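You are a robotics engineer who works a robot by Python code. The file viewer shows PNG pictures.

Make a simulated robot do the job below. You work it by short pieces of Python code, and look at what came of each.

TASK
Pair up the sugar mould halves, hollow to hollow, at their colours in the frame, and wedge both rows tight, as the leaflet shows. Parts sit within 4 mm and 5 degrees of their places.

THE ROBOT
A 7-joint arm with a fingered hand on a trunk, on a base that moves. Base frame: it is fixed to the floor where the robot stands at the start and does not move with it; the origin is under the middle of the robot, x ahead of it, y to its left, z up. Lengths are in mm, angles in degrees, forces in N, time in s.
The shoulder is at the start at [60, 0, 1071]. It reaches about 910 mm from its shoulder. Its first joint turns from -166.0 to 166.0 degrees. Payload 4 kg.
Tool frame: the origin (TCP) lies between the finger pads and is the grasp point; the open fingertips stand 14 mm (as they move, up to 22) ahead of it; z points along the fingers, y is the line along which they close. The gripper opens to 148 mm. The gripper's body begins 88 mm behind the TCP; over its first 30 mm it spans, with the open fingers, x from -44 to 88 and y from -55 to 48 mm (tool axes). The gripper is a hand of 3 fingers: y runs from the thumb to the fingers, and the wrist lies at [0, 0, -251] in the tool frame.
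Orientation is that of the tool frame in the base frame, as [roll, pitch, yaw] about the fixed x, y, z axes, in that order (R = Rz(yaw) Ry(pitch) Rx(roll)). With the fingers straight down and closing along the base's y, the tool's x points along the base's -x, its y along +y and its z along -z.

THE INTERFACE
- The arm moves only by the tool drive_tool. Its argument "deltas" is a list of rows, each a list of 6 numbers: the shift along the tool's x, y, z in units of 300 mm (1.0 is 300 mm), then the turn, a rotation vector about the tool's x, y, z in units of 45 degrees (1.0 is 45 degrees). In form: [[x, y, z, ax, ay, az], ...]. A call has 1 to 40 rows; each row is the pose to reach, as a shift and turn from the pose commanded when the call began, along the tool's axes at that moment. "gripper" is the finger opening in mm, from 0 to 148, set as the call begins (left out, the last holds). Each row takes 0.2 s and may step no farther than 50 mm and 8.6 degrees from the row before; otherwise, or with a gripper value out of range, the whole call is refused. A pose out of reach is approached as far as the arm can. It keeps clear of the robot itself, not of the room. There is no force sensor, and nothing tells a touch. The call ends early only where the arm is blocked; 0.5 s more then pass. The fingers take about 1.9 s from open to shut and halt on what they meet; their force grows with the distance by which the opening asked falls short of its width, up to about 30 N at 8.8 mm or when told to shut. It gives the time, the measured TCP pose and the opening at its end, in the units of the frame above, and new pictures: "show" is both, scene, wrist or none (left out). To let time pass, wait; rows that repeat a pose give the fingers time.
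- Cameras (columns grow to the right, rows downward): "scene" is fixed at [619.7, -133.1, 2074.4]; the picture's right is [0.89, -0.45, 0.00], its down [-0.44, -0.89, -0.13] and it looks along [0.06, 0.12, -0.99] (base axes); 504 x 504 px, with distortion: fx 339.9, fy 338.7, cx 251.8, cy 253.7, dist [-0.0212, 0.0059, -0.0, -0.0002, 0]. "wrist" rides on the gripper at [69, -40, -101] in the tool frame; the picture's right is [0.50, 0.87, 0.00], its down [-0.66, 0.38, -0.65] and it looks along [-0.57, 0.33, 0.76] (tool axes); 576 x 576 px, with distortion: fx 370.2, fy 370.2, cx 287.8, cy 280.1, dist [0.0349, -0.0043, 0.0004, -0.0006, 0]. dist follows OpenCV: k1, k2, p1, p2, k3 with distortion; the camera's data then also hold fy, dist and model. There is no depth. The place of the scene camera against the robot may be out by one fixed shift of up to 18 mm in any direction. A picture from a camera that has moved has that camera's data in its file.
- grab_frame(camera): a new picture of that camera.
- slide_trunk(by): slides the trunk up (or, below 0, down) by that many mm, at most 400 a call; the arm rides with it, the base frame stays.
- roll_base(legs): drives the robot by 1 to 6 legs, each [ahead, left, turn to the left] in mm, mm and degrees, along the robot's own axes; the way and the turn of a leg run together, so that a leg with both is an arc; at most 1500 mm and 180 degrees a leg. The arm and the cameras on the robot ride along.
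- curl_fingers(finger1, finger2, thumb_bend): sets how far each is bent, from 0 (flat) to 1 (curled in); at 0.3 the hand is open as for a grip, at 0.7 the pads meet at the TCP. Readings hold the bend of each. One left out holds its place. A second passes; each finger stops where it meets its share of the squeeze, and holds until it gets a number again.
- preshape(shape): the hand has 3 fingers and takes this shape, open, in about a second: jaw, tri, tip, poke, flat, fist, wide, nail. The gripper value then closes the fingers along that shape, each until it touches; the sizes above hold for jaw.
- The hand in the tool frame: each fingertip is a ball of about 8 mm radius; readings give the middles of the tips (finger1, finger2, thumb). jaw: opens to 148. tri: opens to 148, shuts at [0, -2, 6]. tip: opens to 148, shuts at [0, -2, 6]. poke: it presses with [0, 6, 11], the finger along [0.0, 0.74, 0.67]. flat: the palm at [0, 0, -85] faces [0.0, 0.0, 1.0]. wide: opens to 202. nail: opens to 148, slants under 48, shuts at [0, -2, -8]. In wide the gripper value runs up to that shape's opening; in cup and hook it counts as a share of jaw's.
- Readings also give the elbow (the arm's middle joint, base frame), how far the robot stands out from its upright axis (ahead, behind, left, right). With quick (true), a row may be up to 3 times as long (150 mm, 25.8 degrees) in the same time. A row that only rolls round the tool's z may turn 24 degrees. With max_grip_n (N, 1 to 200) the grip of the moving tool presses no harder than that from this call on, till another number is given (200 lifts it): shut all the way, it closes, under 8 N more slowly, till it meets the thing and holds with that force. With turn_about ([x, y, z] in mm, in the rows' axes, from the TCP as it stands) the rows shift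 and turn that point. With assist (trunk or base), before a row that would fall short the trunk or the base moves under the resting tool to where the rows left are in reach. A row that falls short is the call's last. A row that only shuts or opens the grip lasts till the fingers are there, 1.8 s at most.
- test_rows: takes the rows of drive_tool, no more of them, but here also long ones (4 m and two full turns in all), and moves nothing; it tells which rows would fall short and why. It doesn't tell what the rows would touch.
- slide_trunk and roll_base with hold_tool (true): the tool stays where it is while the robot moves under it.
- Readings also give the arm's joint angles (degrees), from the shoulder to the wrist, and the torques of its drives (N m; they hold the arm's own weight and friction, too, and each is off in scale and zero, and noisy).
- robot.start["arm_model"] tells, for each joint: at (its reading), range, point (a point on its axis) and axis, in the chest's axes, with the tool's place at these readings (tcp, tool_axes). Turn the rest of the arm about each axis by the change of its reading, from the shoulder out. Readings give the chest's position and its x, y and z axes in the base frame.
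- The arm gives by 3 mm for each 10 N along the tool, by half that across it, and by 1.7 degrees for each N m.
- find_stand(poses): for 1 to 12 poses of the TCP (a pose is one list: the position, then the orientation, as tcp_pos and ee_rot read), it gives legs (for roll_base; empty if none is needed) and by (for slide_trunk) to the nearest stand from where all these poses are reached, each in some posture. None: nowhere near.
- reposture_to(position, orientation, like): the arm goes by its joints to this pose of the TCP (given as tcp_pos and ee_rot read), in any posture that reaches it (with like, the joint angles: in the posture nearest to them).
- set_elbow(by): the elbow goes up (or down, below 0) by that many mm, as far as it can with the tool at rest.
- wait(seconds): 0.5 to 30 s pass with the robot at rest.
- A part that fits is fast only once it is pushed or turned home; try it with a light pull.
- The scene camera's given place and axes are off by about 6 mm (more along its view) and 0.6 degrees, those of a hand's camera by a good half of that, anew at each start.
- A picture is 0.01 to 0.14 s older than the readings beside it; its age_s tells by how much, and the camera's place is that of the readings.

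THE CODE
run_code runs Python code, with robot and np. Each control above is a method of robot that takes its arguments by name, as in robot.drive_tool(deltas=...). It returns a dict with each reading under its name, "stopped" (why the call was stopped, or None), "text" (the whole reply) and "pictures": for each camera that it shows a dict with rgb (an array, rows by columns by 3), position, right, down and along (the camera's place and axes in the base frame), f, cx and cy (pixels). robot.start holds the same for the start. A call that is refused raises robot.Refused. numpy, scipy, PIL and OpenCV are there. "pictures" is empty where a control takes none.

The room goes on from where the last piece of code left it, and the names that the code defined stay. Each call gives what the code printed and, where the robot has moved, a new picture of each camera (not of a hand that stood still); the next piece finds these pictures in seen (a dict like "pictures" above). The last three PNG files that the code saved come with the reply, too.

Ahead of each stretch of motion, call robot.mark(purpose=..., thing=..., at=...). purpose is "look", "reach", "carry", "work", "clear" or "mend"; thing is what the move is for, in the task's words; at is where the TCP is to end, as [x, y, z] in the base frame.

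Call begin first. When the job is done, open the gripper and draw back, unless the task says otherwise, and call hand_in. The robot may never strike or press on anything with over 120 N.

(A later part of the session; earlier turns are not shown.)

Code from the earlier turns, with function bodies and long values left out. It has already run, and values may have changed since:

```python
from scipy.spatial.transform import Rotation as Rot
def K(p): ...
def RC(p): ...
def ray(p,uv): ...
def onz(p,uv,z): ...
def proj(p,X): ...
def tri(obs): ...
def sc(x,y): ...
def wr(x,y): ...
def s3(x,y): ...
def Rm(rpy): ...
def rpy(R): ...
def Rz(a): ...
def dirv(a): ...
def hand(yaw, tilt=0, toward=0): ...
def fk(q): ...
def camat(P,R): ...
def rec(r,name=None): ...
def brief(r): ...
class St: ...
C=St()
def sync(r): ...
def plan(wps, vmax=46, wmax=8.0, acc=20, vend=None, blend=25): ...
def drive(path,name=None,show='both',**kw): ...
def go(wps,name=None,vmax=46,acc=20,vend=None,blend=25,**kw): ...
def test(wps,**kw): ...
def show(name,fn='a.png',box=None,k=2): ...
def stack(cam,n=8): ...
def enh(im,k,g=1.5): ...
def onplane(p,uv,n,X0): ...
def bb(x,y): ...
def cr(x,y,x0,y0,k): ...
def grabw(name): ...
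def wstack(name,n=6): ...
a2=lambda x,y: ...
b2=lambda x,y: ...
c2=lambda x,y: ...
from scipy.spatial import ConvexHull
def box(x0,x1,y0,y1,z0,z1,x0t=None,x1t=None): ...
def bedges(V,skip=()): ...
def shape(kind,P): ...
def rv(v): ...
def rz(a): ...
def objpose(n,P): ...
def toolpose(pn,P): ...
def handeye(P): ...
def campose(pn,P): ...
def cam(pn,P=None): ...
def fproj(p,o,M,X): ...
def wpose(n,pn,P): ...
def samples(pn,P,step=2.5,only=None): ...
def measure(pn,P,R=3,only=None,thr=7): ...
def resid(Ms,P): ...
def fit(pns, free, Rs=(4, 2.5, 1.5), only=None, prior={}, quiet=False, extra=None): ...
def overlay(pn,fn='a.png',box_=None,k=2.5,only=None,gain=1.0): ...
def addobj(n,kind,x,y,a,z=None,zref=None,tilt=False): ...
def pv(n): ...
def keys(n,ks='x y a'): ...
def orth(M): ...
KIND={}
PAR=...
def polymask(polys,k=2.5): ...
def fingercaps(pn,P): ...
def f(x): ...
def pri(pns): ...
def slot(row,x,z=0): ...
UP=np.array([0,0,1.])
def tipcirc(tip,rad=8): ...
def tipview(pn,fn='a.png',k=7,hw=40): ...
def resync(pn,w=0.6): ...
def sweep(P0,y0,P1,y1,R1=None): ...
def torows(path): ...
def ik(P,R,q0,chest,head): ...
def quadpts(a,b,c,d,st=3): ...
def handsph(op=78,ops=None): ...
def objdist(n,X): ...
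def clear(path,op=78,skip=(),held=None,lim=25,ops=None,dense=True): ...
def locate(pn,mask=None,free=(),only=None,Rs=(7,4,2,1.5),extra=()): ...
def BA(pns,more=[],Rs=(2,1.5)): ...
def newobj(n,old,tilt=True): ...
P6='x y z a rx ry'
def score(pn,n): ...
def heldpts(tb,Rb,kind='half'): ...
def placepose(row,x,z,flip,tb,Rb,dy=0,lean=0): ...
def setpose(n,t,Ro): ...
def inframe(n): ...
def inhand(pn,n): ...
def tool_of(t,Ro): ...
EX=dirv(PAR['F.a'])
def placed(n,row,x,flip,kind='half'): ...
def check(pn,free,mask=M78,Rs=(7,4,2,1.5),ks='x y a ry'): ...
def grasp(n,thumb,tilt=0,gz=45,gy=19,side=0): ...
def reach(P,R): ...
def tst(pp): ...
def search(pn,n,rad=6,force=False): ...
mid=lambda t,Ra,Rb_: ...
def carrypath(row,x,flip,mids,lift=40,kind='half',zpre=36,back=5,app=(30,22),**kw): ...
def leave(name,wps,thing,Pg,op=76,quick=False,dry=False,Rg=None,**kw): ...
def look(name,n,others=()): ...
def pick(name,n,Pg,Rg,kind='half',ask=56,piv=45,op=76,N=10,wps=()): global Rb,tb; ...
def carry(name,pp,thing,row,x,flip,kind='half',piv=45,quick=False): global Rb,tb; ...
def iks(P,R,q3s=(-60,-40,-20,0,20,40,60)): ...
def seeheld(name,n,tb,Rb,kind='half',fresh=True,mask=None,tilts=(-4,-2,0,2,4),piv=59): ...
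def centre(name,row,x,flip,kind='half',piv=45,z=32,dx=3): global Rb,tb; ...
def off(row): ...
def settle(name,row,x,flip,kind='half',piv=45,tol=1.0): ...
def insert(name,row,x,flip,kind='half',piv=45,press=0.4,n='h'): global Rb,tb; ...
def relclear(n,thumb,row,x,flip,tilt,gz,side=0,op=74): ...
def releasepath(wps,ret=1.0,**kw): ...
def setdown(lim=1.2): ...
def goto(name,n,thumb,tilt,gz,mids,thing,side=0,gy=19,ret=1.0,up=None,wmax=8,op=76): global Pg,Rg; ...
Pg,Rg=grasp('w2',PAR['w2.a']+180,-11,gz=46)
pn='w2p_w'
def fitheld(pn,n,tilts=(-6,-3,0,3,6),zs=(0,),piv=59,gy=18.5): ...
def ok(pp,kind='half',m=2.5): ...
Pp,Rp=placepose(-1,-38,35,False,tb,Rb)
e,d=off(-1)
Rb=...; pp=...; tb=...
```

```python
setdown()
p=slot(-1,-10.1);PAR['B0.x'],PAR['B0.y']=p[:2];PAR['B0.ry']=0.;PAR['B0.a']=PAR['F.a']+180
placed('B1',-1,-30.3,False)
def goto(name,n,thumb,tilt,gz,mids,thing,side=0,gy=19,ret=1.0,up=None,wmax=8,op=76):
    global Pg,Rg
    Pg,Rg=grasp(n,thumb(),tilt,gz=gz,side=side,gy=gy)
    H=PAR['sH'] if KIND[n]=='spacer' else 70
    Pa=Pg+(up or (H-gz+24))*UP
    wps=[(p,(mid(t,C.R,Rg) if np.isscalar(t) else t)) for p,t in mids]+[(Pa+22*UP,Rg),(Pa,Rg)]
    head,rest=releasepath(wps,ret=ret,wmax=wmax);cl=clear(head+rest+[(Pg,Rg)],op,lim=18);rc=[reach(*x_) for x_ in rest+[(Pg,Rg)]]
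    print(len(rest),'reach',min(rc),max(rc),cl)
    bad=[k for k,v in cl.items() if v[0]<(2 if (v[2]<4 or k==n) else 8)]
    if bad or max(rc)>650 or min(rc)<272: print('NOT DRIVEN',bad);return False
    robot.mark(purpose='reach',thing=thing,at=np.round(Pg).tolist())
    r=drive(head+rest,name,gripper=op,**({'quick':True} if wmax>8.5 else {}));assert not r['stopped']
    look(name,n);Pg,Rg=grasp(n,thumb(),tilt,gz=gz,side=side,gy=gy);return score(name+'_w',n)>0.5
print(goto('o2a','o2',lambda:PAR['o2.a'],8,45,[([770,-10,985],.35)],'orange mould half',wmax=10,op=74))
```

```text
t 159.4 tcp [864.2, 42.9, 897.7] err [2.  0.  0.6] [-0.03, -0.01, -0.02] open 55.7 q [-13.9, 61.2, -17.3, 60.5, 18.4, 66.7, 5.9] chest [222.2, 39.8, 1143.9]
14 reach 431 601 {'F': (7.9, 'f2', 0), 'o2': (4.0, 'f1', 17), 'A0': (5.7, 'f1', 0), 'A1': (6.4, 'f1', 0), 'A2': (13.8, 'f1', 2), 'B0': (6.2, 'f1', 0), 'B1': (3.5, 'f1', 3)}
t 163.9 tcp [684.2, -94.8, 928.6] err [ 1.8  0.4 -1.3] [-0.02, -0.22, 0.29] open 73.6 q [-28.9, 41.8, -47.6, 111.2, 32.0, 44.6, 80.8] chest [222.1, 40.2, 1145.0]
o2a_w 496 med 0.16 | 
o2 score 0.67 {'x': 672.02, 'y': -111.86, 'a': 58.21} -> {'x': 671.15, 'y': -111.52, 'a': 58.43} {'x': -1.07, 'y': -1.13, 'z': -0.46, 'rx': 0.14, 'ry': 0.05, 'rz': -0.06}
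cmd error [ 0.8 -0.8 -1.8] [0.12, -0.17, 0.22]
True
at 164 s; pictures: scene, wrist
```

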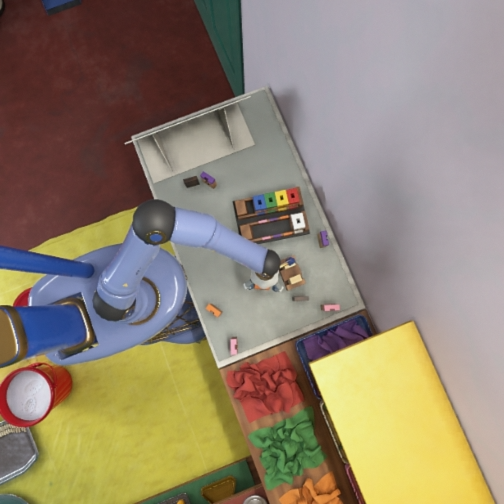

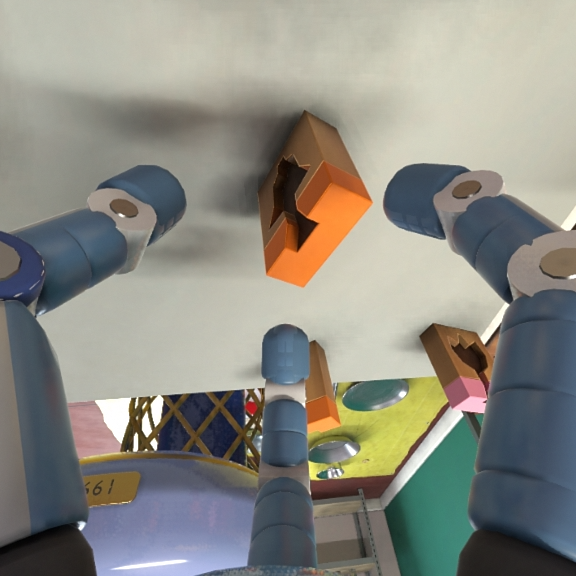

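```python
def settle(name,row,x,flip,kind='half',piv=45,tol=1.0):
    e,d=off(row)
    if not C.good: print('fit doubtful');return False
    if abs(e)>tol or abs(d['lean_y'])>1.2 or abs(d['lean_x'])>2.5 or abs(d['yaw'])>1.5:
        centre(name+'q',row,x,flip,kind,piv,z=31,dx=3.5);e,d=off(row)
    if abs(e)>1.6 or not C.good: print('not inserted: offset',e);return False
    insert(name+'d',row,x,flip,kind,piv);return True
pick('o2g','o2',Pg,Rg,piv=45,op=74)
Rp=placepose(-1,-50,0,True,tb,Rb)[1]
pp=carrypath(-1,-50,True,[([700,-60,985],mid(.35,C.R,Rp)),([770,25,980],mid(.95,C.R,Rp))],lift=50,app=(26,22),back=7,wmax=10)
if ok(pp):
    carry('o2p',pp,'orange mould half',-1,-50,True,quick=True)
    settle('o2',-1,-50,True)
```

```text
{'o2': (3.0, 'f2', 1)}
t 165.0 tcp [682.9, -94.2, 880.4] err [ 1.5  0.6 -0.5] [0.03, -0.14, 0.07] open 73.6 q [-25.5, 46.7, -42.4, 111.6, 36.3, 39.0, 78.4] chest [222.4, 40.0, 1145.0]
t 166.3 tcp [682.8, -93.9, 880.8] err [ 1.4  0.9 -0.1] [-0.39, 0.12, -0.13] open 56.9 q [-26.0, 46.9, -42.7, 111.6, 36.1, 39.0, 79.0] chest [222.2, 40.1, 1145.0]
[[33.6, 18.1, 5.7], [-33.0, 17.8, 5.6], [0.2, -34.5, 5.8]]
o2g_w 219 med 0.18 | 
score 0.67 (0.52) moved 1.0 mm 8.9 deg in tool: bottom [-0.1  6.6 48.6] grip [-0.  20.   5.7]
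{'x': 0.76, 'y': -0.47, 'z': 0.42, 'rx': 0.05, 'ry': 0.08, 'rz': 0.08} {'pos': [-189.04, -240.84, -10.46], 'yaw': 74.06, 'lean_x': -2.34, 'lean_y': -8.57}
cmd error [2.1 0.4 0.3] [-0.34, 0.2, -0.05]
16 reach 483 {'table': (3.0, 'held', 0), 'F': (8.3, 'held', 15), 'B1': (6.8, 'held', 15)}
t 170.3 tcp [835.1, 50.7, 925.8] err [-0.5 -0.3  0.8] [-0.02, 0.02, -0.02] open 56.4 q [-23.0, 40.5, -17.9, 99.2, 12.5, 25.8, 10.7] chest [221.5, 40.6, 1144.5]
[[32.2, 18.8, 6.9], [-32.2, 17.6, 5.7], [0.2, -34.5, 5.8]]
o2p_w 1190 med 0.26 | 
score 0.85 (0.85) moved 1.9 mm 0.9 deg in tool: bottom [ 0.4  5.4 48.2] grip [ 0.2 18.1  5.1]
{'x': 0.79, 'y': 0.21, 'z': -0.78, 'rx': -0.12, 'ry': -0.06, 'rz': -0.08} {'pos': [-57.93, -46.64, 36.06], 'yaw': -0.02, 'lean_x': -0.92, 'lean_y': -0.22}
cmd error [ 0.3 -0.1  0. ] [-0.14, -0.04, -0.11]
{'F': (7.4, 'f1', 5), 'B1': (1.4, 'f1', 5)}
t 172.1 tcp [843.7, 48.6, 890.6] err [-0.9  0.3  1.1] [0.22, -0.4, -0.04] open 56.4 q [-21.0, 45.6, -15.9, 96.8, 13.5, 23.5, 9.9] chest [221.5, 40.6, 1144.5]
[[32.2, 18.8, 6.9], [-31.3, 18.3, 6.4], [0.2, -34.5, 5.8]]
o2d_w 976 med 0.27 | 
score 0.77 (0.77) moved 0.8 mm 0.8 deg in tool: bottom [ 0.4  4.  47.8] grip [ 0.3 17.3  4.8]
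{'x': 0.27, 'y': 0.31, 'z': -0.52, 'rx': -0.0, 'ry': -0.1, 'rz': -0.04} {'pos': [-51.45, -46.26, 0.99], 'yaw': -0.26, 'lean_x': 0.38, 'lean_y': -0.24}
cmd error [-0.6  0.6  0.6] [0.22, -0.5, -0.07]
at 172 s; pictures: scene, wrist
```

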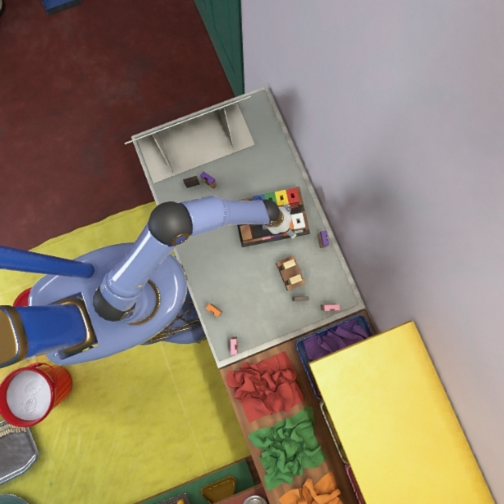

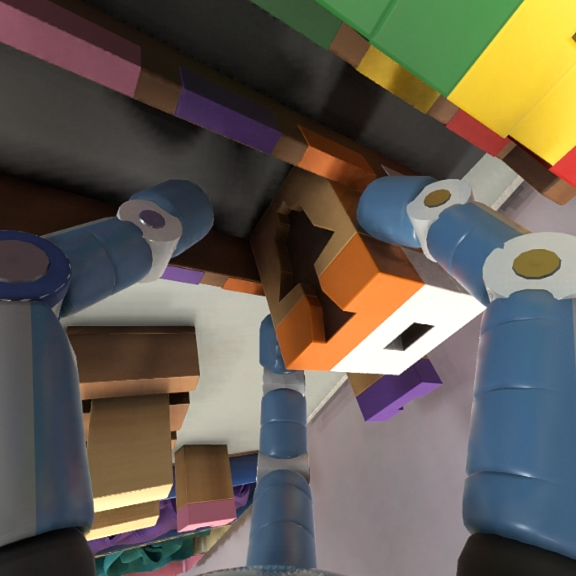

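```python
placed('B2',-1,-50.6,True)
print(goto('o1a','o1',lambda:PAR['o1.a']+180,15,45,[([720,0,980],.3),([560,-80,975],.9)],'orange mould half',wmax=11,op=74))
```

```text
16 reach 297 488 {'F': (9.9, 'f2', 0), 'o1': (4.0, 'f2', 19), 'A1': (7.4, 'f1', 0), 'A2': (6.3, 'f1', 0), 'A3': (9.7, 'f1', 1), 'B1': (5.2, 'f2', 0), 'B2': (3.9, 'f2', 1)}
t 177.0 tcp [503.4, -100.1, 929.5] err [ 2.7 -0.1  2. ] [-0.41, 0.35, 0.14] open 73.9 q [-42.4, 36.5, -65.5, 139.0, 33.3, 39.3, 97.6] chest [221.3, 40.6, 1144.9]
o1a_w 318 med 0.18 | 
o1 score 0.70 {'x': 482.96, 'y': -109.03, 'a': 206.96} -> {'x': 483.69, 'y': -108.45, 'a': 207.05} {'x': -1.19, 'y': -0.08, 'z': -0.76, 'rx': -0.02, 'ry': -0.02, 'rz': -0.02}
cmd error [ 1.5 -0.2  1.3] [-0.42, 0.33, 0.13]
True
at 177 s; pictures: scene, wrist
```

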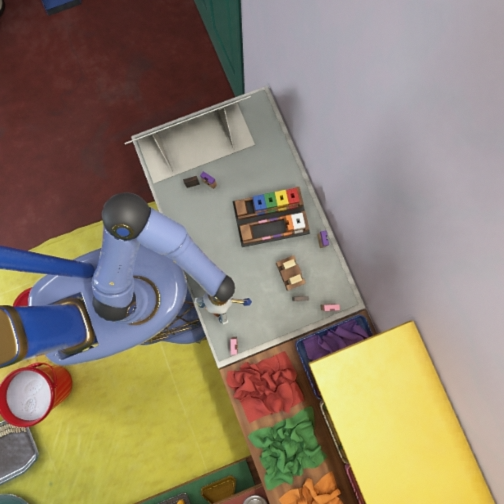

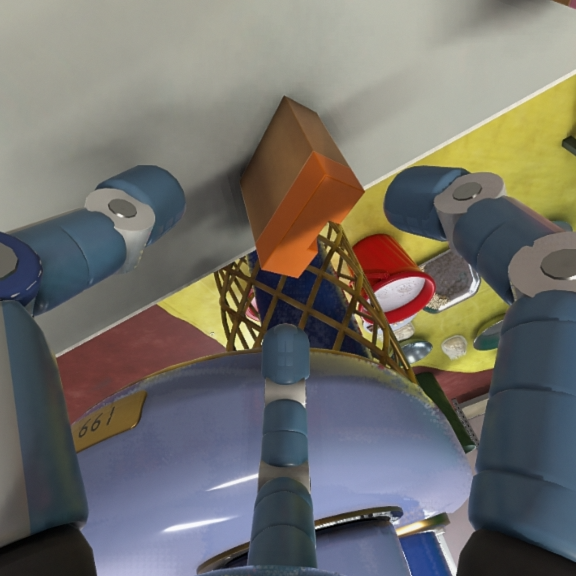

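```python
pick('o1g','o1',Pg,Rg,piv=45,op=74)
Rp=placepose(-1,-70,0,False,tb,Rb)[1]
pp=carrypath(-1,-70,False,[([570,-80,975],mid(.15,C.R,Rp)),([740,15,985],mid(.9,C.R,Rp))],lift=45,app=(30,22),back=7,wmax=10)
if ok(pp):
    carry('o1p',pp,'orange mould half',-1,-70,False,quick=True)
    settle('o1',-1,-70,False)
```

```text
{'o1': (3.6, 'f2', 1)}
t 178.0 tcp [501.1, -101.0, 880.4] err [-0.3 -1.6  1.9] [0.18, 0.31, 0.16] open 73.9 q [-32.1, 41.3, -53.0, 139.2, 42.3, 31.6, 91.6] chest [221.6, 40.5, 1144.9]
t 179.5 tcp [501.2, -100.8, 880.7] err [-0.2 -1.4  2.2] [0.22, 0.23, 0.15] open 56.5 q [-32.1, 41.1, -53.0, 139.3, 42.3, 31.5, 91.5] chest [221.4, 40.6, 1144.9]
[[33.4, 18.4, 5.4], [-33.1, 19.3, 5.8], [0.4, -34.7, 5.8]]
no reference in view
score 0.63 (0.52) moved 1.8 mm 8.2 deg in tool: bottom [ 0.2 -0.2 48. ] grip [ 0.1 17.6  6.7]
{'x': -0.38, 'y': 0.42, 'z': -0.0, 'rx': 0.0, 'ry': 0.0, 'rz': -0.01} {'pos': [-368.69, -291.01, -10.25], 'yaw': 42.3, 'lean_x': -5.83, 'lean_y': -5.66}
cmd error [-0.6 -1.   2.2] [0.23, 0.23, 0.14]
19 reach 444 {'table': (2.8, 'held', 0), 'F': (8.3, 'held', 18), 'B2': (6.5, 'held', 18)}
t 184.0 tcp [820.4, 57.6, 926.5] err [2.3 2.1 1.8] [0.14, 0.12, -0.24] open 56.2 q [-26.0, 37.0, -18.0, 108.3, 7.1, 14.8, 16.8] chest [221.5, 40.5, 1144.6]
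[[31.3, 17.1, 5.7], [-32.8, 18.9, 5.9], [0.4, -36.3, 6.1]]
o1p_w 1364 med 0.27 | 
score 0.83 (0.83) moved 2.5 mm 1.6 deg in tool: bottom [ 0.7 -1.4 47.8] grip [ 0.4 15.2  6. ]
{'x': 0.21, 'y': -0.26, 'z': 0.01, 'rx': -0.08, 'ry': -0.1, 'rz': 0.07} {'pos': [-76.36, -44.09, 37.45], 'yaw': -0.29, 'lean_x': -1.47, 'lean_y': -0.43}
cmd error [2.5 1.8 1.8] [0.06, 0.02, -0.17]
t 184.8 tcp [822.9, 53.2, 918.6] err [-0.9 -0.5 -1.9] [0.28, -0.03, 0.14] open 56.2 q [-23.9, 38.3, -16.6, 106.5, 7.2, 16.2, 15.6] chest [221.6, 40.6, 1144.6]
o1q_w 1741 med 0.32 | 
score 0.83 (0.83) moved 0.1 mm 0.1 deg in tool: bottom [ 0.7 -1.4 47.9] grip [ 0.3 15.3  6.1]
{'x': 0.44, 'y': -0.25, 'z': 0.87, 'rx': -0.11, 'ry': -0.08, 'rz': -0.09} {'pos': [-73.6, -47.73, 29.92], 'yaw': 0.04, 'lean_x': -0.0, 'lean_y': -0.2}
cmd error [-0.4 -0.8 -1. ] [0.17, -0.1, 0.06]
{'B2': (-0.6, 'f2', 4)}
t 186.2 tcp [825.0, 52.8, 889.9] err [-2.4  0.   0.1] [0.37, -0.1, 0.03] open 55.4 q [-22.5, 42.2, -15.0, 105.7, 7.8, 13.0, 15.2] chest [221.3, 40.9, 1144.6]
[[31.3, 17.1, 5.7], [-31.0, 18.5, 5.2], [0.4, -36.3, 6.1]]
o1d_w 1315 med 0.33 | 
score 0.66 (0.66) moved 0.9 mm 0.2 deg in tool: bottom [ 1.4 -1.6 47.7] grip [ 1.1 15.1  6. ]
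{'x': 1.53, 'y': -0.51, 'z': 0.25, 'rx': -0.22, 'ry': -0.03, 'rz': -0.04} {'pos': [-70.6, -46.82, 0.69], 'yaw': 0.07, 'lean_x': -0.05, 'lean_y': -0.02}
cmd error [-0.9 -0.5  0.4] [0.15, -0.13, -0.01]
at 186 s; pictures: scene, wrist
```

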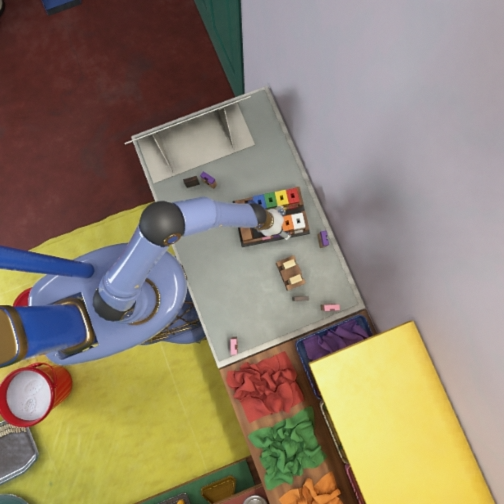

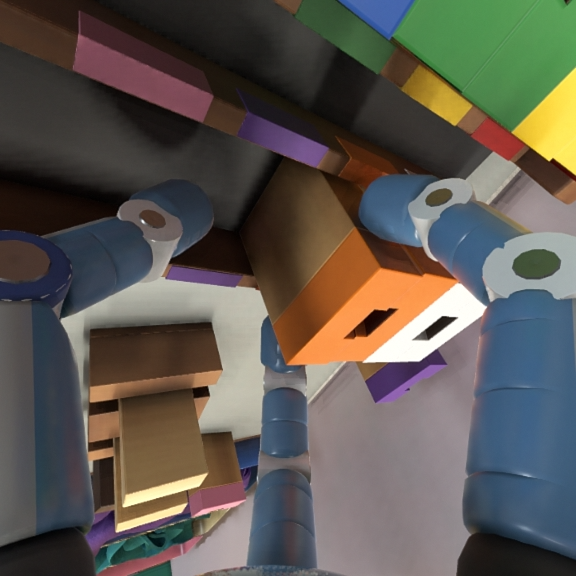

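```python
placed('B3',-1,-70.6,False)
relclear('v1',PAR['v1.a'],-1,-90,True,2,50)
for tilt,gz in[(4,58),(5,60),(3,59)]: relclear('v2',PAR['v2.a']+180,-1,-110,False,tilt,gz)
for tilt,gz,sd_ in[(-10,58,0),(-10,58,8),(-10,58,-8)]:
    relclear('p1',PAR['p1.a'],-1,-130,True,tilt,gz,sd_);relclear('p1',PAR['p1.a']+180,-1,-150,False,tilt,gz,sd_)
relclear('p2',PAR['p2.a'],-1,-130,True,-12,57);relclear('p2',PAR['p2.a']+180,-1,-150,False,-12,57)
print(goto('v1a','v1',lambda:PAR['v1.a'],2,50,[([790,130,990],.3),([700,270,980],.9)],'purple mould half',op=76))
```

```text
v1 2 50 0 reach 466 473 [(13.7, 'f2', 0), (11.0, 'th', 1)] {'s1': (11.3, 'f1', 0)}
v2 4 58 0 reach 638 644 [(1.2, 'th', 1), (-0.4, 'th', 1)] {'wall': (19.0, 'f1', 0)}
v2 5 60 0 reach 634 639 [(1.9, 'th', 1), (0.2, 'th', 1)] {'wall': (20.0, 'f1', 0)}
v2 3 59 0 reach 643 648 [(2.7, 'th', 1), (0.6, 'th', 1)] {'wall': (18.0, 'f1', 0)}
p1 -10 58 0 reach 655 660 [(10.5, 'th', 0), (7.2, 'th', 0)] {'s2': (24.3, 'f1', 0)}
p1 -10 58 0 reach 659 665 [(10.5, 'th', 0), (7.2, 'th', 0)] {'shelf': (12.8, 'wrist', 0)}
p1 -10 58 8 reach 619 625 [(10.4, 'th', 0), (7.1, 'th', 0)] {'s2': (19.1, 'f1', 0)}
p1 -10 58 8 reach 695 700 [(10.4, 'th', 0), (7.1, 'th', 0)] {'wall': (14.4, 'cam', 0), 'shelf': (1.7, 'wrist', 0)}
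p1 -10 58 -8 reach 691 695 [(10.4, 'th', 0), (7.1, 'th', 0)] {}
p1 -10 58 -8 reach 624 629 [(10.4, 'th', 0), (7.1, 'th', 0)] {'shelf': (24.3, 'wrist', 0)}
p2 -12 57 0 reach 325 335 [(11.7, 'th', 0), (8.4, 'th', 0)] {}
p2 -12 57 0 reach 385 394 [(11.7, 'th', 0), (8.4, 'th', 0)] {}
10 reach 452 470 {'F': (12.0, 'f1', 0), 'v1': (4.9, 'f2', 13), 's1': (11.3, 'f1', 13), 'A2': (8.1, 'f1', 0), 'A3': (6.9, 'f1', 0), 'A4': (10.2, 'f1', 1), 'B1': (17.9, 'f1', 0), 'B2': (4.4, 'f1', 0), 'B3': (4.0, 'f1', 2)}
t 189.9 tcp [657.7, 322.2, 931.1] err [-2.   0.3 -0.8] [-0.09, 0.18, 0.11] open 75.8 q [-44.0, 35.0, -1.3, 103.3, 0.7, 39.8, 8.4] chest [221.3, 40.7, 1144.6]
v1a_w 1600 med 0.22 | 
v1 score 0.70 {'x': 676.59, 'y': 331.03, 'a': 208.29} -> {'x': 676.32, 'y': 331.18, 'a': 208.43} {'x': -0.32, 'y': -0.25, 'z': 0.08, 'rx': -0.12, 'ry': 0.04, 'rz': 0.11}
cmd error [-2.3  0.  -0.8] [-0.22, 0.21, 0.22]
True
at 190 s; pictures: scene, wrist
```

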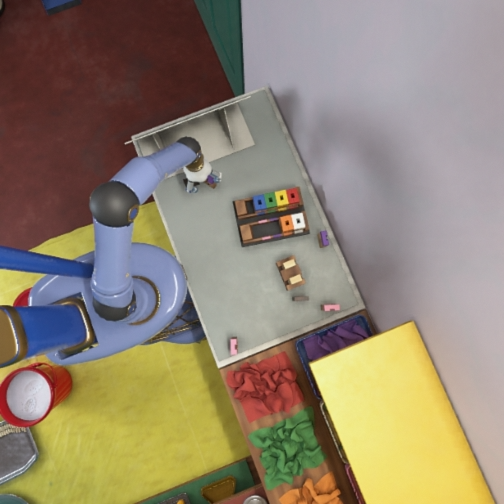

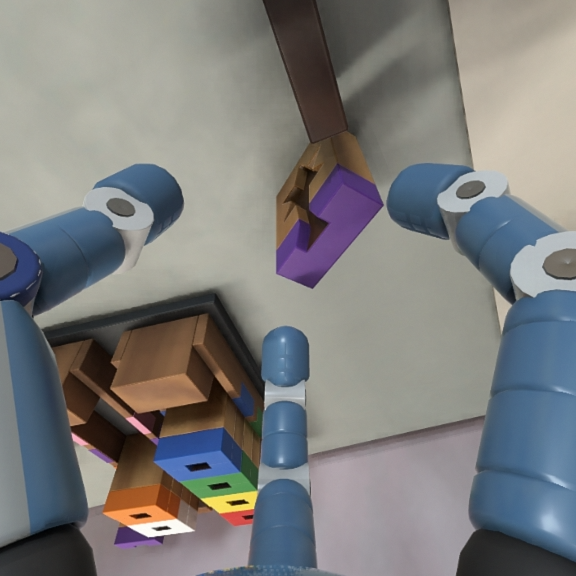

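```python
pick('v1g','v1',Pg,Rg,piv=50)
Rp=placepose(-1,-90,0,True,tb,Rb)[1]
pp=carrypath(-1,-90,True,[([680,270,1005],mid(.25,C.R,Rp)),([770,90,1005],Rp)],lift=75,app=(36,14),back=7)
if ok(pp):
    carry('v1p',pp,'purple mould half',-1,-90,True,piv=50)
    Pp,Rp=placepose(-1,-90,0,True,tb,Rb);cl=clear([(Pp,Rp)],74,dense=False,lim=12);print(cl)
    if cl.get('F',(9,))[0]>2: settle('v1',-1,-90,True,piv=50)
```

```text
{'v1': (4.5, 'f2', 1), 's1': (10.6, 'f1', 1)}
t 190.9 tcp [659.5, 321.5, 886.8] err [ 0.1 -0.5 -1.1] [-0.1, 0.18, -0.03] open 75.8 q [-43.6, 40.5, -1.1, 103.3, 0.8, 34.4, 8.2] chest [221.4, 40.7, 1144.6]
t 192.2 tcp [659.5, 321.4, 887.2] err [ 0.1 -0.6 -0.7] [-0.05, 0.09, -0.03] open 54.3 q [-43.6, 40.4, -1.1, 103.4, 0.8, 34.4, 8.2] chest [221.4, 40.7, 1144.6]
[[33.2, 17.1, 5.5], [-32.1, 16.4, 5.7], [0.1, -34.6, 6.1]]
v1g_w 930 med 0.26 | 
score 0.76 (0.70) moved 1.0 mm 7.2 deg in tool: bottom [ 0.  11.2 53.9] grip [-0.1 19.1  4.6]
{'x': -0.24, 'y': 0.33, 'z': 0.02, 'rx': -0.14, 'ry': 0.17, 'rz': 0.05} {'pos': [-311.16, 175.36, -10.9], 'yaw': 44.21, 'lean_x': 5.46, 'lean_y': 5.04}
cmd error [-0.2 -0.3 -0.7] [-0.19, 0.26, 0.02]
12 reach 482 {'table': (3.3, 'held', 0), 'F': (8.3, 'held', 11), 's1': (7.9, 'f1', 0), 'B3': (6.5, 'held', 11)}
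t 195.4 tcp [800.2, 58.9, 934.5] err [ 1.9 -2.7  2.5] [0.09, -0.09, -0.13] open 55.8 q [-21.2, 38.1, -15.2, 99.5, 10.5, 35.1, 12.0] chest [221.4, 40.6, 1144.8]
[[32.5, 17.6, 5.8], [-31.5, 18.5, 6.3], [0.0, -35.4, 6.6]]
v1p_w 1615 med 0.31 | 
score 0.78 (0.78) moved 1.1 mm 1.8 deg in tool: bottom [-0.5 11.5 54.2] grip [-0.2 18.   4.6]
{'x': -0.28, 'y': 0.94, 'z': -1.2, 'rx': -0.07, 'ry': 0.05, 'rz': 0.03} {'pos': [-94.55, -48.79, 37.07], 'yaw': 0.51, 'lean_x': -1.64, 'lean_y': 0.53}
cmd error [ 1.7 -1.7  1.3] [0.02, -0.04, -0.11]
{'F': (8.8, 'th', 0), 'A3': (6.8, 'f1', 0), 'A4': (6.8, 'f1', 0), 'B3': (4.9, 'f1', 0)}
t 196.3 tcp [802.1, 61.9, 927.0] err [-0.7  1.3 -0.8] [0.29, -0.26, -0.12] open 55.7 q [-19.9, 39.5, -14.2, 97.9, 11.6, 36.4, 11.5] chest [221.5, 40.7, 1144.8]
v1q_w 1536 med 0.29 | 
score 0.78 (0.78) moved 0.4 mm 0.9 deg in tool: bottom [ 0.3 11.7 53.9] grip [-0.  18.1  4.3]
{'x': -0.16, 'y': 0.26, 'z': -0.33, 'rx': -0.11, 'ry': -0.09, 'rz': 0.12} {'pos': [-94.3, -44.63, 30.31], 'yaw': -0.64, 'lean_x': -0.46, 'lean_y': -0.96}
cmd error [-0.8  1.6 -1.1] [0.19, -0.35, -0.01]
not inserted: offset 2.344390366374327
at 196 s; pictures: scene, wrist
```

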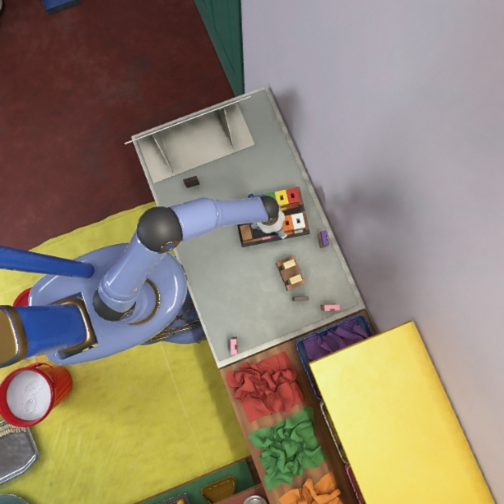

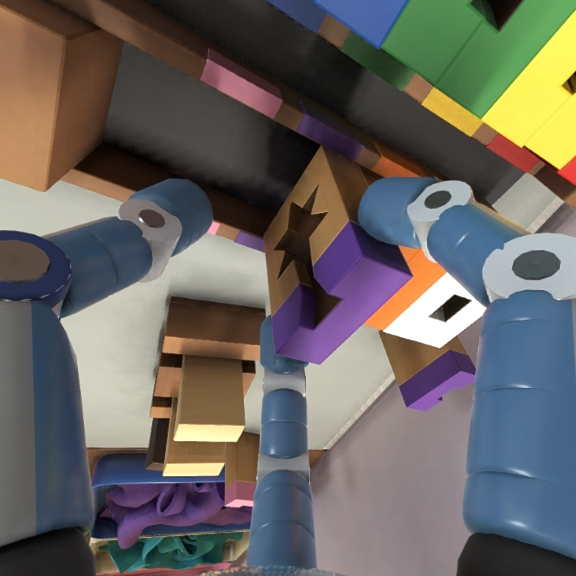

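```python
def centre(name,row,x,flip,kind='half',piv=45,z=31,dx=3.5,gain=0.65):
    global tb,Rb
    e,d=off(row);dy=(1-gain)*e
    P1,R1=placepose(row,x-dx,z,flip,tb,Rb,dy=dy);R2=mid(0.75,C.R,R1);P1=P1+R1@tb-R2@tb
    r=drive([((C.P+P1)/2+0.3*(P1-C.P)*[1,1,-1],mid(.8,C.R,R2)),(P1,R2)])
    tb,Rb=seeheld(name,'h',tb,Rb,kind=kind,piv=piv,tilts=(-2,0,2));resync(name+'_w',1.0)
def insert(name,row,x,flip,kind='half',piv=45,press=0.4,n='h',gain=0.5):
    global tb,Rb
    e,d=off(row);z0=d['pos'][2];dy=(1-gain)*e
    pp=[placepose(row,x-dx,z,flip,tb,Rb,dy=dy) for dx,z in[(3.2,31),(2.8,25),(2.4,14),(1.8,5),(0.3,1.8),(-press,0.0)] if z<z0-2]
    print(clear(pp,56,lim=8))
    r=drive(pp);print(r['fingertips'])
    tb,Rb=seeheld(name,n,tb,Rb,kind=kind,piv=piv,tilts=(-2,0,2));resync(name+'_w',1.0)
centre('v1r',-1,-90,True,piv=50,z=30.3)
if abs(off(-1)[0])<1.3: insert('v1d',-1,-90,True,piv=50)
```

```text
t 197.1 tcp [802.4, 60.2, 928.2] err [-0.3 -0.7  1.4] [0.2, 0.33, 0.01] open 56.5 q [-20.0, 40.0, -14.4, 96.8, 11.0, 37.9, 11.4] chest [221.5, 40.6, 1144.8]
v1r_w 1556 med 0.31 | 
score 0.80 (0.80) moved 0.2 mm 0.5 deg in tool: bottom [ 0.7 11.6 53.8] grip [ 0.1 18.1  4.2]
{'x': 0.26, 'y': -0.23, 'z': -0.95, 'rx': -0.13, 'ry': 0.01, 'rz': 0.06} {'pos': [-93.73, -46.62, 30.75], 'yaw': -0.46, 'lean_x': 0.39, 'lean_y': -0.55}
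cmd error [-0.1 -0.9  0.5] [0.08, 0.34, 0.06]
{'B3': (1.3, 'f2', 4)}
t 198.4 tcp [805.7, 57.7, 897.3] err [-0.6 -1.4  0.9] [0.07, 0.0, -0.01] open 55.4 q [-19.6, 43.8, -13.7, 96.3, 11.2, 34.4, 11.1] chest [221.4, 40.7, 1144.8]
[[32.5, 17.6, 5.8], [-31.3, 17.9, 6.3], [0.0, -35.4, 6.6]]
v1d_w 1332 med 0.31 | 
score 0.73 (0.73) moved 1.2 mm 0.6 deg in tool: bottom [ 0.8 10.6 53.3] grip [ 0.8 17.2  3.7]
{'x': 0.68, 'y': 1.13, 'z': -0.68, 'rx': -0.1, 'ry': -0.0, 'rz': 0.02} {'pos': [-90.55, -47.0, 0.66], 'yaw': 0.08, 'lean_x': 0.07, 'lean_y': 0.65}
cmd error [ 0.  -0.3  0.2] [-0.02, -0.0, 0.01]
at 198 s; pictures: scene, wrist
```

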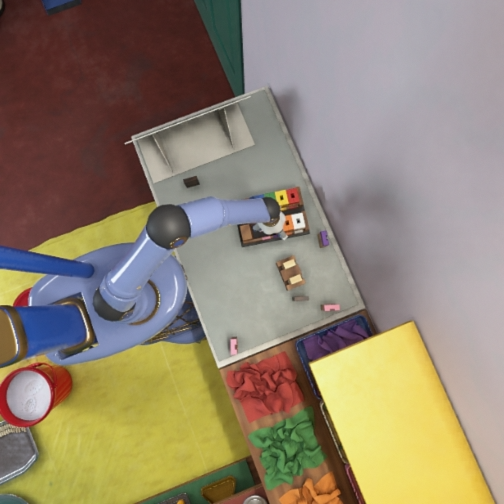

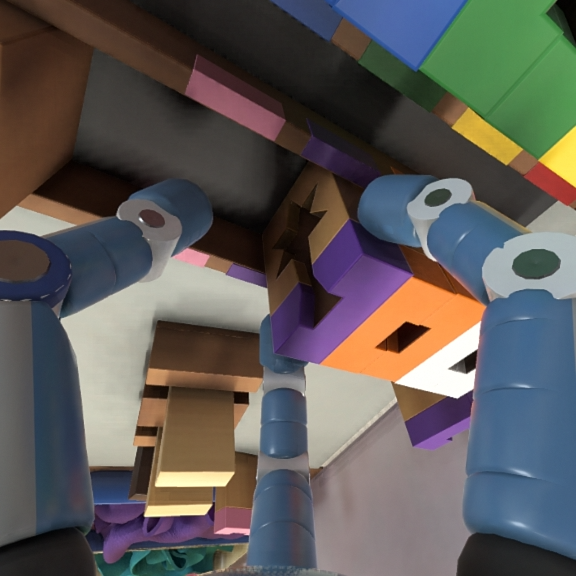

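```python
def objdist(n,X):
    Vs,_=shape(KIND[n],PAR);t,R=objpose(n,PAR);Y=(X-t)@R;d=np.full(len(X),1e9)
    for V in Vs:
        lo,hi=V.min(0),V.max(0);q=np.maximum(lo-Y,Y-hi);b=np.linalg.norm(np.maximum(q,0),axis=1)+np.minimum(q.max(1),0)
        eq=ConvexHull(V).equations;d=np.minimum(d,np.maximum(b,(Y@eq[:,:3].T+eq[:,3]).max(1)))
    return d
placed('B4',-1,-90.5,True)
for tilt,gz in[(4,58),(12,58)]: relclear('v2',PAR['v2.a']+180,-1,-110,False,tilt,gz,op=72)
print(goto('v2a','v2',lambda:PAR['v2.a']+180,4,58,[([850,10,975],.6)],'purple mould half',op=76,ret=.6))
```

```text
v2 4 58 0 reach 638 643 [(4.8, 'th', 1), (2.7, 'th', 1)] {'wall': (19.0, 'f1', 0)}
v2 12 58 0 reach 603 608 [(-1.0, 'th', 0), (-3.4, 'th', 1)] {}
7 reach 494 639 {'F': (12.4, 'f1', 0), 'v2': (4.9, 'f1', 10), 'A2': (16.1, 'f1', 0), 'A3': (6.1, 'f1', 0), 'A4': (6.0, 'f1', 0), 'A5': (13.4, 'f1', 1), 'B3': (5.3, 'f1', 0), 'B4': (4.6, 'f1', 3)}
t 201.5 tcp [929.3, -55.3, 934.3] err [-0.9  0.6  3. ] [-0.1, 0.03, -0.06] open 75.8 q [-2.6, 64.8, -13.0, 45.2, 11.9, 66.9, 4.6] chest [221.5, 40.5, 1144.8]
v2a_w 686 med 0.17 | 
v2 score 0.75 {'x': 948.73, 'y': -61.55, 'a': -16.94} -> {'x': 948.66, 'y': -61.58, 'a': -16.91} {'x': -0.48, 'y': -1.27, 'z': -0.41, 'rx': -0.07, 'ry': -0.15, 'rz': -0.01}
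cmd error [-1.4 -0.7  2.6] [-0.16, -0.13, -0.07]
True
at 201 s; pictures: scene, wrist
```

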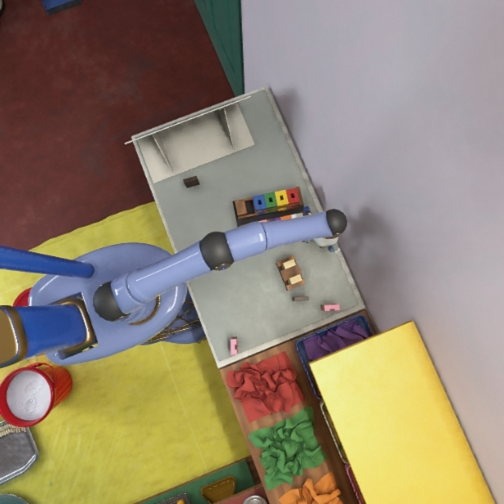

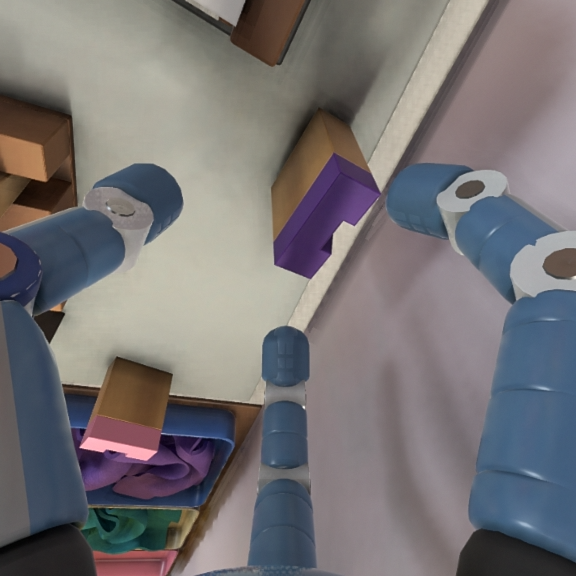

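```python
Pg,Rg=grasp('v2',PAR['v2.a']+180,2,gz=60)
pick('v2g','v2',Pg,Rg,piv=60)
Rp=placepose(-1,-110,0,False,tb,Rb)[1]
Pp,Rp=placepose(-1,-117,36,False,tb,Rb)
w=[(C.P+[-6,0,45],C.R),(np.array([885,-40,1005.]),mid(.4,C.R,Rp)),(np.array([790,35,1005.]),Rp),(Pp+30*UP-8*EX,Rp),(Pp,Rp)]
pp=plan(w,vmax=44,vend=14,acc=14,blend=22);print(max(reach(*x) for x in pp),clear(pp,56,held=heldpts(tb,Rb),lim=18))
if ok(pp):
    carry('v2p',pp,'purple mould half',-1,-110,False,piv=60)
    Pp,Rp=placepose(-1,-110,0,False,tb,Rb);cl=clear([(Pp,Rp)],72,dense=False,lim=12);print(cl)
    if cl.get('F',(9,))[0]>1: settle('v2',-1,-110,False,piv=60)
```

```text
{'v2': (4.7, 'f1', 1)}
t 202.5 tcp [929.3, -54.5, 895.5] err [-1.   1.5 -2.4] [0.07, -0.12, -0.19] open 75.8 q [-1.8, 70.5, -12.3, 40.5, 12.2, 67.7, 4.9] chest [221.4, 40.6, 1144.8]
t 203.8 tcp [929.7, -54.2, 895.8] err [-0.6  1.8 -2.1] [0.07, -0.12, -0.09] open 56.1 q [-1.8, 70.4, -12.2, 40.6, 12.2, 67.6, 4.9] chest [221.5, 40.6, 1144.8]
[[33.5, 17.0, 5.9], [-33.2, 17.2, 5.6], [-0.3, -33.3, 4.9]]
v2g_w 328 med 0.19 | 
score 0.72 (0.70) moved 1.5 mm 6.5 deg in tool: bottom [-0.2 11.3 62.7] grip [-0.1 20.3  3.4]
{'x': -0.27, 'y': -0.55, 'z': -0.76, 'rx': -0.31, 'ry': -0.35, 'rz': -0.08} {'pos': [55.1, -124.28, -11.67], 'yaw': -1.78, 'lean_x': 6.02, 'lean_y': 0.0}
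cmd error [-0.9  1.2 -2.9] [-0.24, -0.48, -0.16]
643 {'table': (3.1, 'held', 0), 'F': (8.3, 'held', 9), 'B4': (6.6, 'held', 9)}
t 206.6 tcp [778.0, 66.5, 941.8] err [-0.  -0.5  0.9] [0.24, 0.41, 0.21] open 56.3 q [-21.6, 34.8, -14.3, 103.6, 9.6, 35.1, 12.4] chest [221.5, 40.6, 1144.8]
[[32.3, 18.5, 5.6], [-32.0, 18.1, 6.1], [-0.2, -34.9, 6.2]]
v2p_w 1400 med 0.29 | 
score 0.79 (0.79) moved 1.5 mm 1.3 deg in tool: bottom [ 0.8 10.3 62. ] grip [-0.  19.   2.6]
{'x': 0.34, 'y': 0.88, 'z': -0.69, 'rx': -0.14, 'ry': 0.11, 'rz': 0.04} {'pos': [-118.45, -45.5, 36.64], 'yaw': -0.59, 'lean_x': 0.32, 'lean_y': -0.86}
cmd error [0.3 0.3 0.2] [0.1, 0.53, 0.25]
{'F': (0.9, 'th', 0), 'A4': (9.5, 'f1', 0), 'A5': (9.1, 'f1', 0), 'B4': (4.2, 'f2', 0)}
at 207 s; pictures: scene, wrist
```

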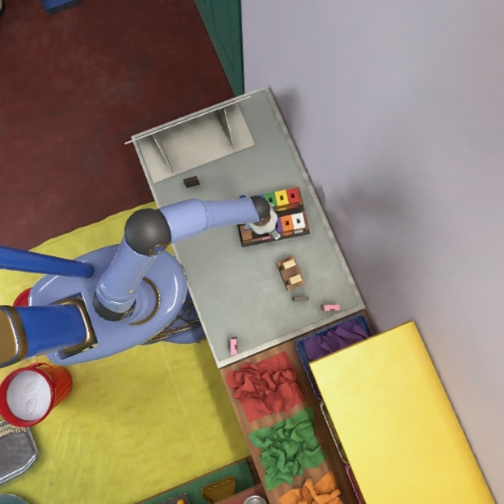

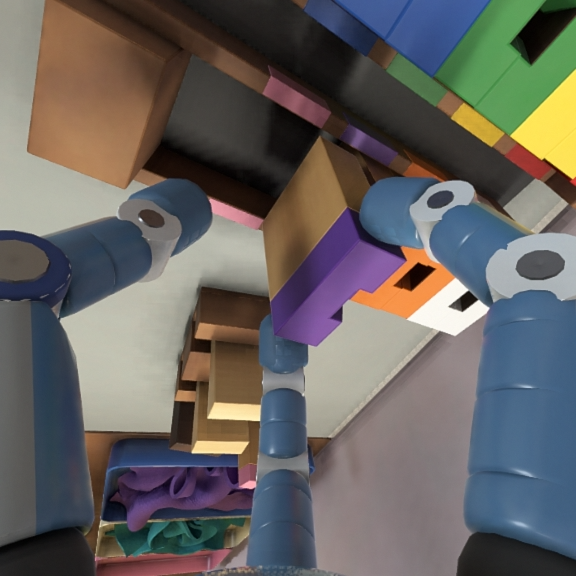

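```python
print(settle('v2',-1,-110,False,piv=60))
print(clear([(C.P,C.R)],70,dense=False,lim=12))
```

```text
t 207.5 tcp [783.2, 65.5, 935.5] err [ 0.4 -0.2  0.1] [0.15, -0.29, -0.49] open 55.0 q [-21.8, 35.9, -14.6, 102.8, 9.2, 34.7, 12.8] chest [221.4, 40.6, 1144.8]
v2q_w 1385 med 0.29 | 
score 0.80 (0.80) moved 0.7 mm 1.7 deg in tool: bottom [-0.1 10.7 62.6] grip [ 0.3 19.1  3.2]
{'x': -0.03, 'y': -0.39, 'z': 1.05, 'rx': -0.1, 'ry': 0.16, 'rz': 0.07} {'pos': [-112.39, -47.94, 31.66], 'yaw': 0.49, 'lean_x': -0.28, 'lean_y': 0.97}
cmd error [ 0.4 -0.6  1.1] [0.05, -0.13, -0.41]
{'F': (5.7, 'th', 3), 'B4': (1.9, 'f1', 4)}
t 208.9 tcp [786.0, 64.9, 904.9] err [-0.   1.  -0.1] [0.23, -0.17, -0.09] open 55.9 q [-19.4, 39.7, -12.5, 102.3, 11.2, 31.1, 11.2] chest [221.3, 40.7, 1144.8]
[[32.2, 16.8, 6.5], [-32.0, 18.1, 6.1], [-0.2, -34.9, 6.2]]
v2d_w 1454 med 0.29 | 
score 0.74 (0.74) moved 1.3 mm 0.9 deg in tool: bottom [ 0.4  9.4 61.7] grip [-0.  18.2  2.4]
{'x': 0.27, 'y': -0.58, 'z': -0.03, 'rx': -0.22, 'ry': -0.13, 'rz': 0.08} {'pos': [-110.6, -46.36, 0.64], 'yaw': 0.07, 'lean_x': 0.05, 'lean_y': -0.93}
cmd error [ 0.2  0.4 -0.1] [0.0, -0.3, -0.01]
True
{'F': (1.6, 'th', 0), 'A4': (11.4, 'f1', 0), 'A5': (11.2, 'f1', 0), 'B4': (3.7, 'f1', 0)}
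at 209 s; pictures: scene, wrist
```

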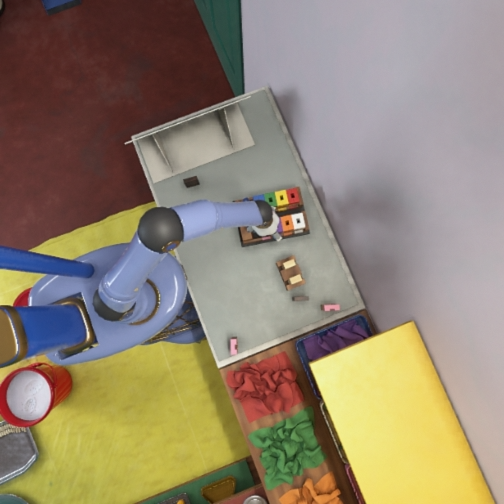

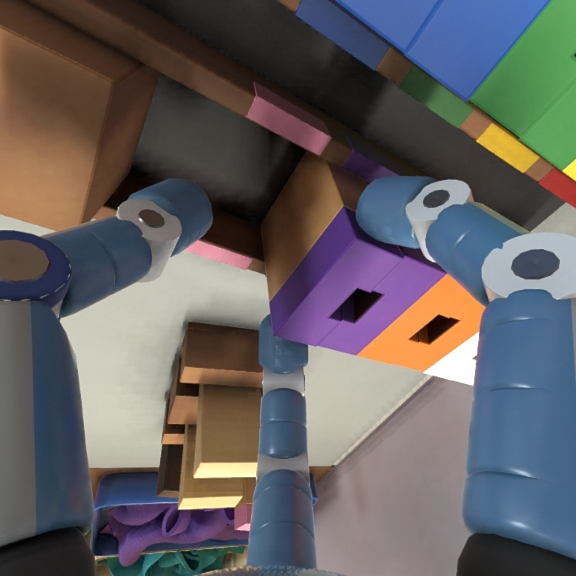

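```python
placed('B5',-1,-110.6,False)
def goto2(name,n,thumb,tilt,gz,mids,thing,side=0,gy=19,up=None,wmax=8,op=76,op0=70,H=70,ret=0,rise=22):
    global Pg,Rg
    Pg,Rg=grasp(n,thumb(),tilt,gz=gz,side=side,gy=gy);Pa=Pg+(up or (H-gz+24))*UP
    P0,R0=C.P.copy(),C.R.copy();head=[(P0+0.3*UP,R0),(P0+5*UP-ret*.5*EX,R0),(P0+rise*UP-ret*EX,R0)]
    print('release',clear(head,op0,lim=10))
    C.P=head[-1][0]
    wps=[(P0+50*UP-(ret+3)*EX,R0)]+[(p,(mid(t,R0,Rg) if np.isscalar(t) else t)) for p,t in mids]+[(Pa+22*UP,Rg),(Pa,Rg)]
    rest=plan(wps,acc=22,vend=16,blend=20,wmax=wmax);cl=clear(rest+[(Pg,Rg)],op,lim=18);C.P=P0
    rc=[reach(*x_) for x_ in rest+[(Pg,Rg)]];print(len(rest),'reach',min(rc),max(rc),cl)
    bad=[k for k,v in cl.items() if v[0]<(2 if (v[2]<2 or k==n) else 8)]
    if bad or max(rc)>650 or min(rc)<272: print('NOT DRIVEN',bad);return False
    robot.mark(purpose='clear',thing=C.thing,at=np.round(head[-1][0]).tolist())
    r=drive(head,gripper=op0);assert not r['stopped']
    robot.mark(purpose='reach',thing=thing,at=np.round(Pg).tolist());C.thing=thing
    r=drive(rest,name,gripper=op,**({'quick':True} if wmax>8.5 else {}));assert not r['stopped']
    look(name,n);Pg,Rg=grasp(n,thumb(),tilt,gz=gz,side=side,gy=gy);return score(name+'_w',n)>0.5
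C.thing='purple mould half'
for tl in(-15,-6): relclear('p1',PAR['p1.a'],-1,-130,True,tl,58,7,op=72)
print(goto2('p1a','p1',lambda:PAR['p1.a'],-15,58,[([810,-60,990],.35),([835,-240,985],.9)],'pink mould half',side=7,wmax=10))
```

```text
p1 -15 58 7 reach 623 628 [None, (12.3, 'th', 0)] {'s2': (18.5, 'f1', 0)}
p1 -6 58 7 reach 625 630 [(5.9, 'th', 0), (2.6, 'th', 0)] {'s2': (20.7, 'f1', 0)}
release {'F': (1.7, 'th', 0), 'B4': (3.7, 'f1', 0), 'B5': (2.0, 'f1', 0)}
12 reach 473 625 {'p1': (4.5, 'f1', 12), 'B4': (11.7, 'f1', 0), 'B5': (11.1, 'f1', 0)}
t 210.4 tcp [787.3, 62.6, 928.5] err [ 1.  -1.7  1.6] [0.2, 0.03, 0.12] open 69.7 q [-19.9, 37.0, -13.3, 102.2, 10.4, 33.8, 11.6] chest [221.5, 40.6, 1144.8]
t 213.2 tcp [845.9, -303.8, 937.1] err [ 1.3 -1.2 -0.1] [0.26, 0.32, 0.22] open 75.3 q [18.8, 61.8, -2.3, 51.6, -14.6, 60.6, -83.8] chest [221.5, 40.5, 1144.8]
p1a_w 277 med 0.10 | 
p1 score 0.72 {'x': 852.77, 'y': -287.87, 'a': -114.41} -> {'x': 852.09, 'y': -287.98, 'a': -114.45} {'x': -0.95, 'y': 0.08, 'z': -0.98, 'rx': 0.08, 'ry': -0.08, 'rz': 0.02}
cmd error [ 0.3 -1.1 -1.1] [0.34, 0.25, 0.25]
True
at 213 s; pictures: scene, wrist
```

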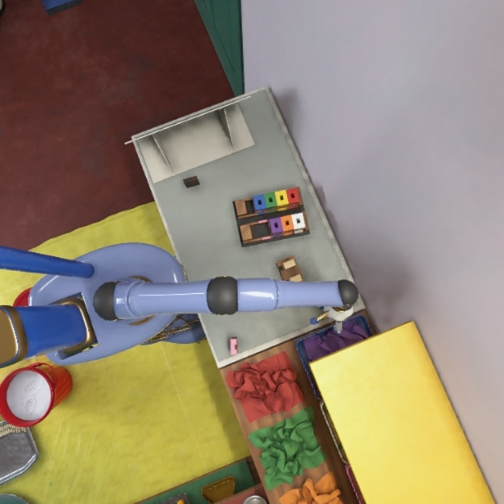

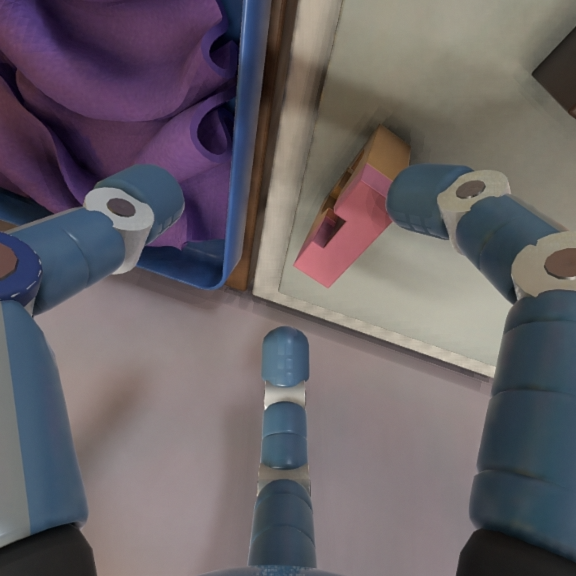

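```python
cw=cam('p1a_w');cs=cam('s_s');c3=cam('r2b_w')
for z in(840,860,880,900,920):
    a=onz(cw,[(269,0),(251,200)],z);b_=onz(cs,[sc(775,1072),sc(990,984)],z);c_=onz(c3,[(215,373),(350,284)],z)
    f=lambda L: L[0,1]+(830-L[0,0])*(L[1,1]-L[0,1])/(L[1,0]-L[0,0])
    print(z,round(f(a),1),round(f(b_),1),round(f(c_),1))
S_,nm=handsph(76);X=S_[:,:3]@Rg.T+Pg
for x,rad,n_ in zip(X,S_[:,3],nm):
    if n_=='th': print(x,rad)
```

```text
840 -348.4 -354.7 -337.8
860 -341.9 -351.5 -312.5
880 -335.3 -348.3 -287.1
900 -328.8 -345.1 -261.8
920 -322.2 -341.9 -236.5
[ 824.2 -344.3  907.3] 9.0
[ 822.6 -345.5  915.6] 9.99
[ 820.9 -346.7  923.9] 10.98
[ 819.2 -348.   932.4] 12.0
[ 818.4 -346.3  943.6] 12.66
[ 817.7 -344.6  954.8] 13.32
[ 816.9 -342.8  966.3] 14.0
[ 819.9 -333.1  976.9] 14.0
[ 822.9 -323.5  987.4] 14.0
at 213 s; pictures: none, as the robot has not moved
```

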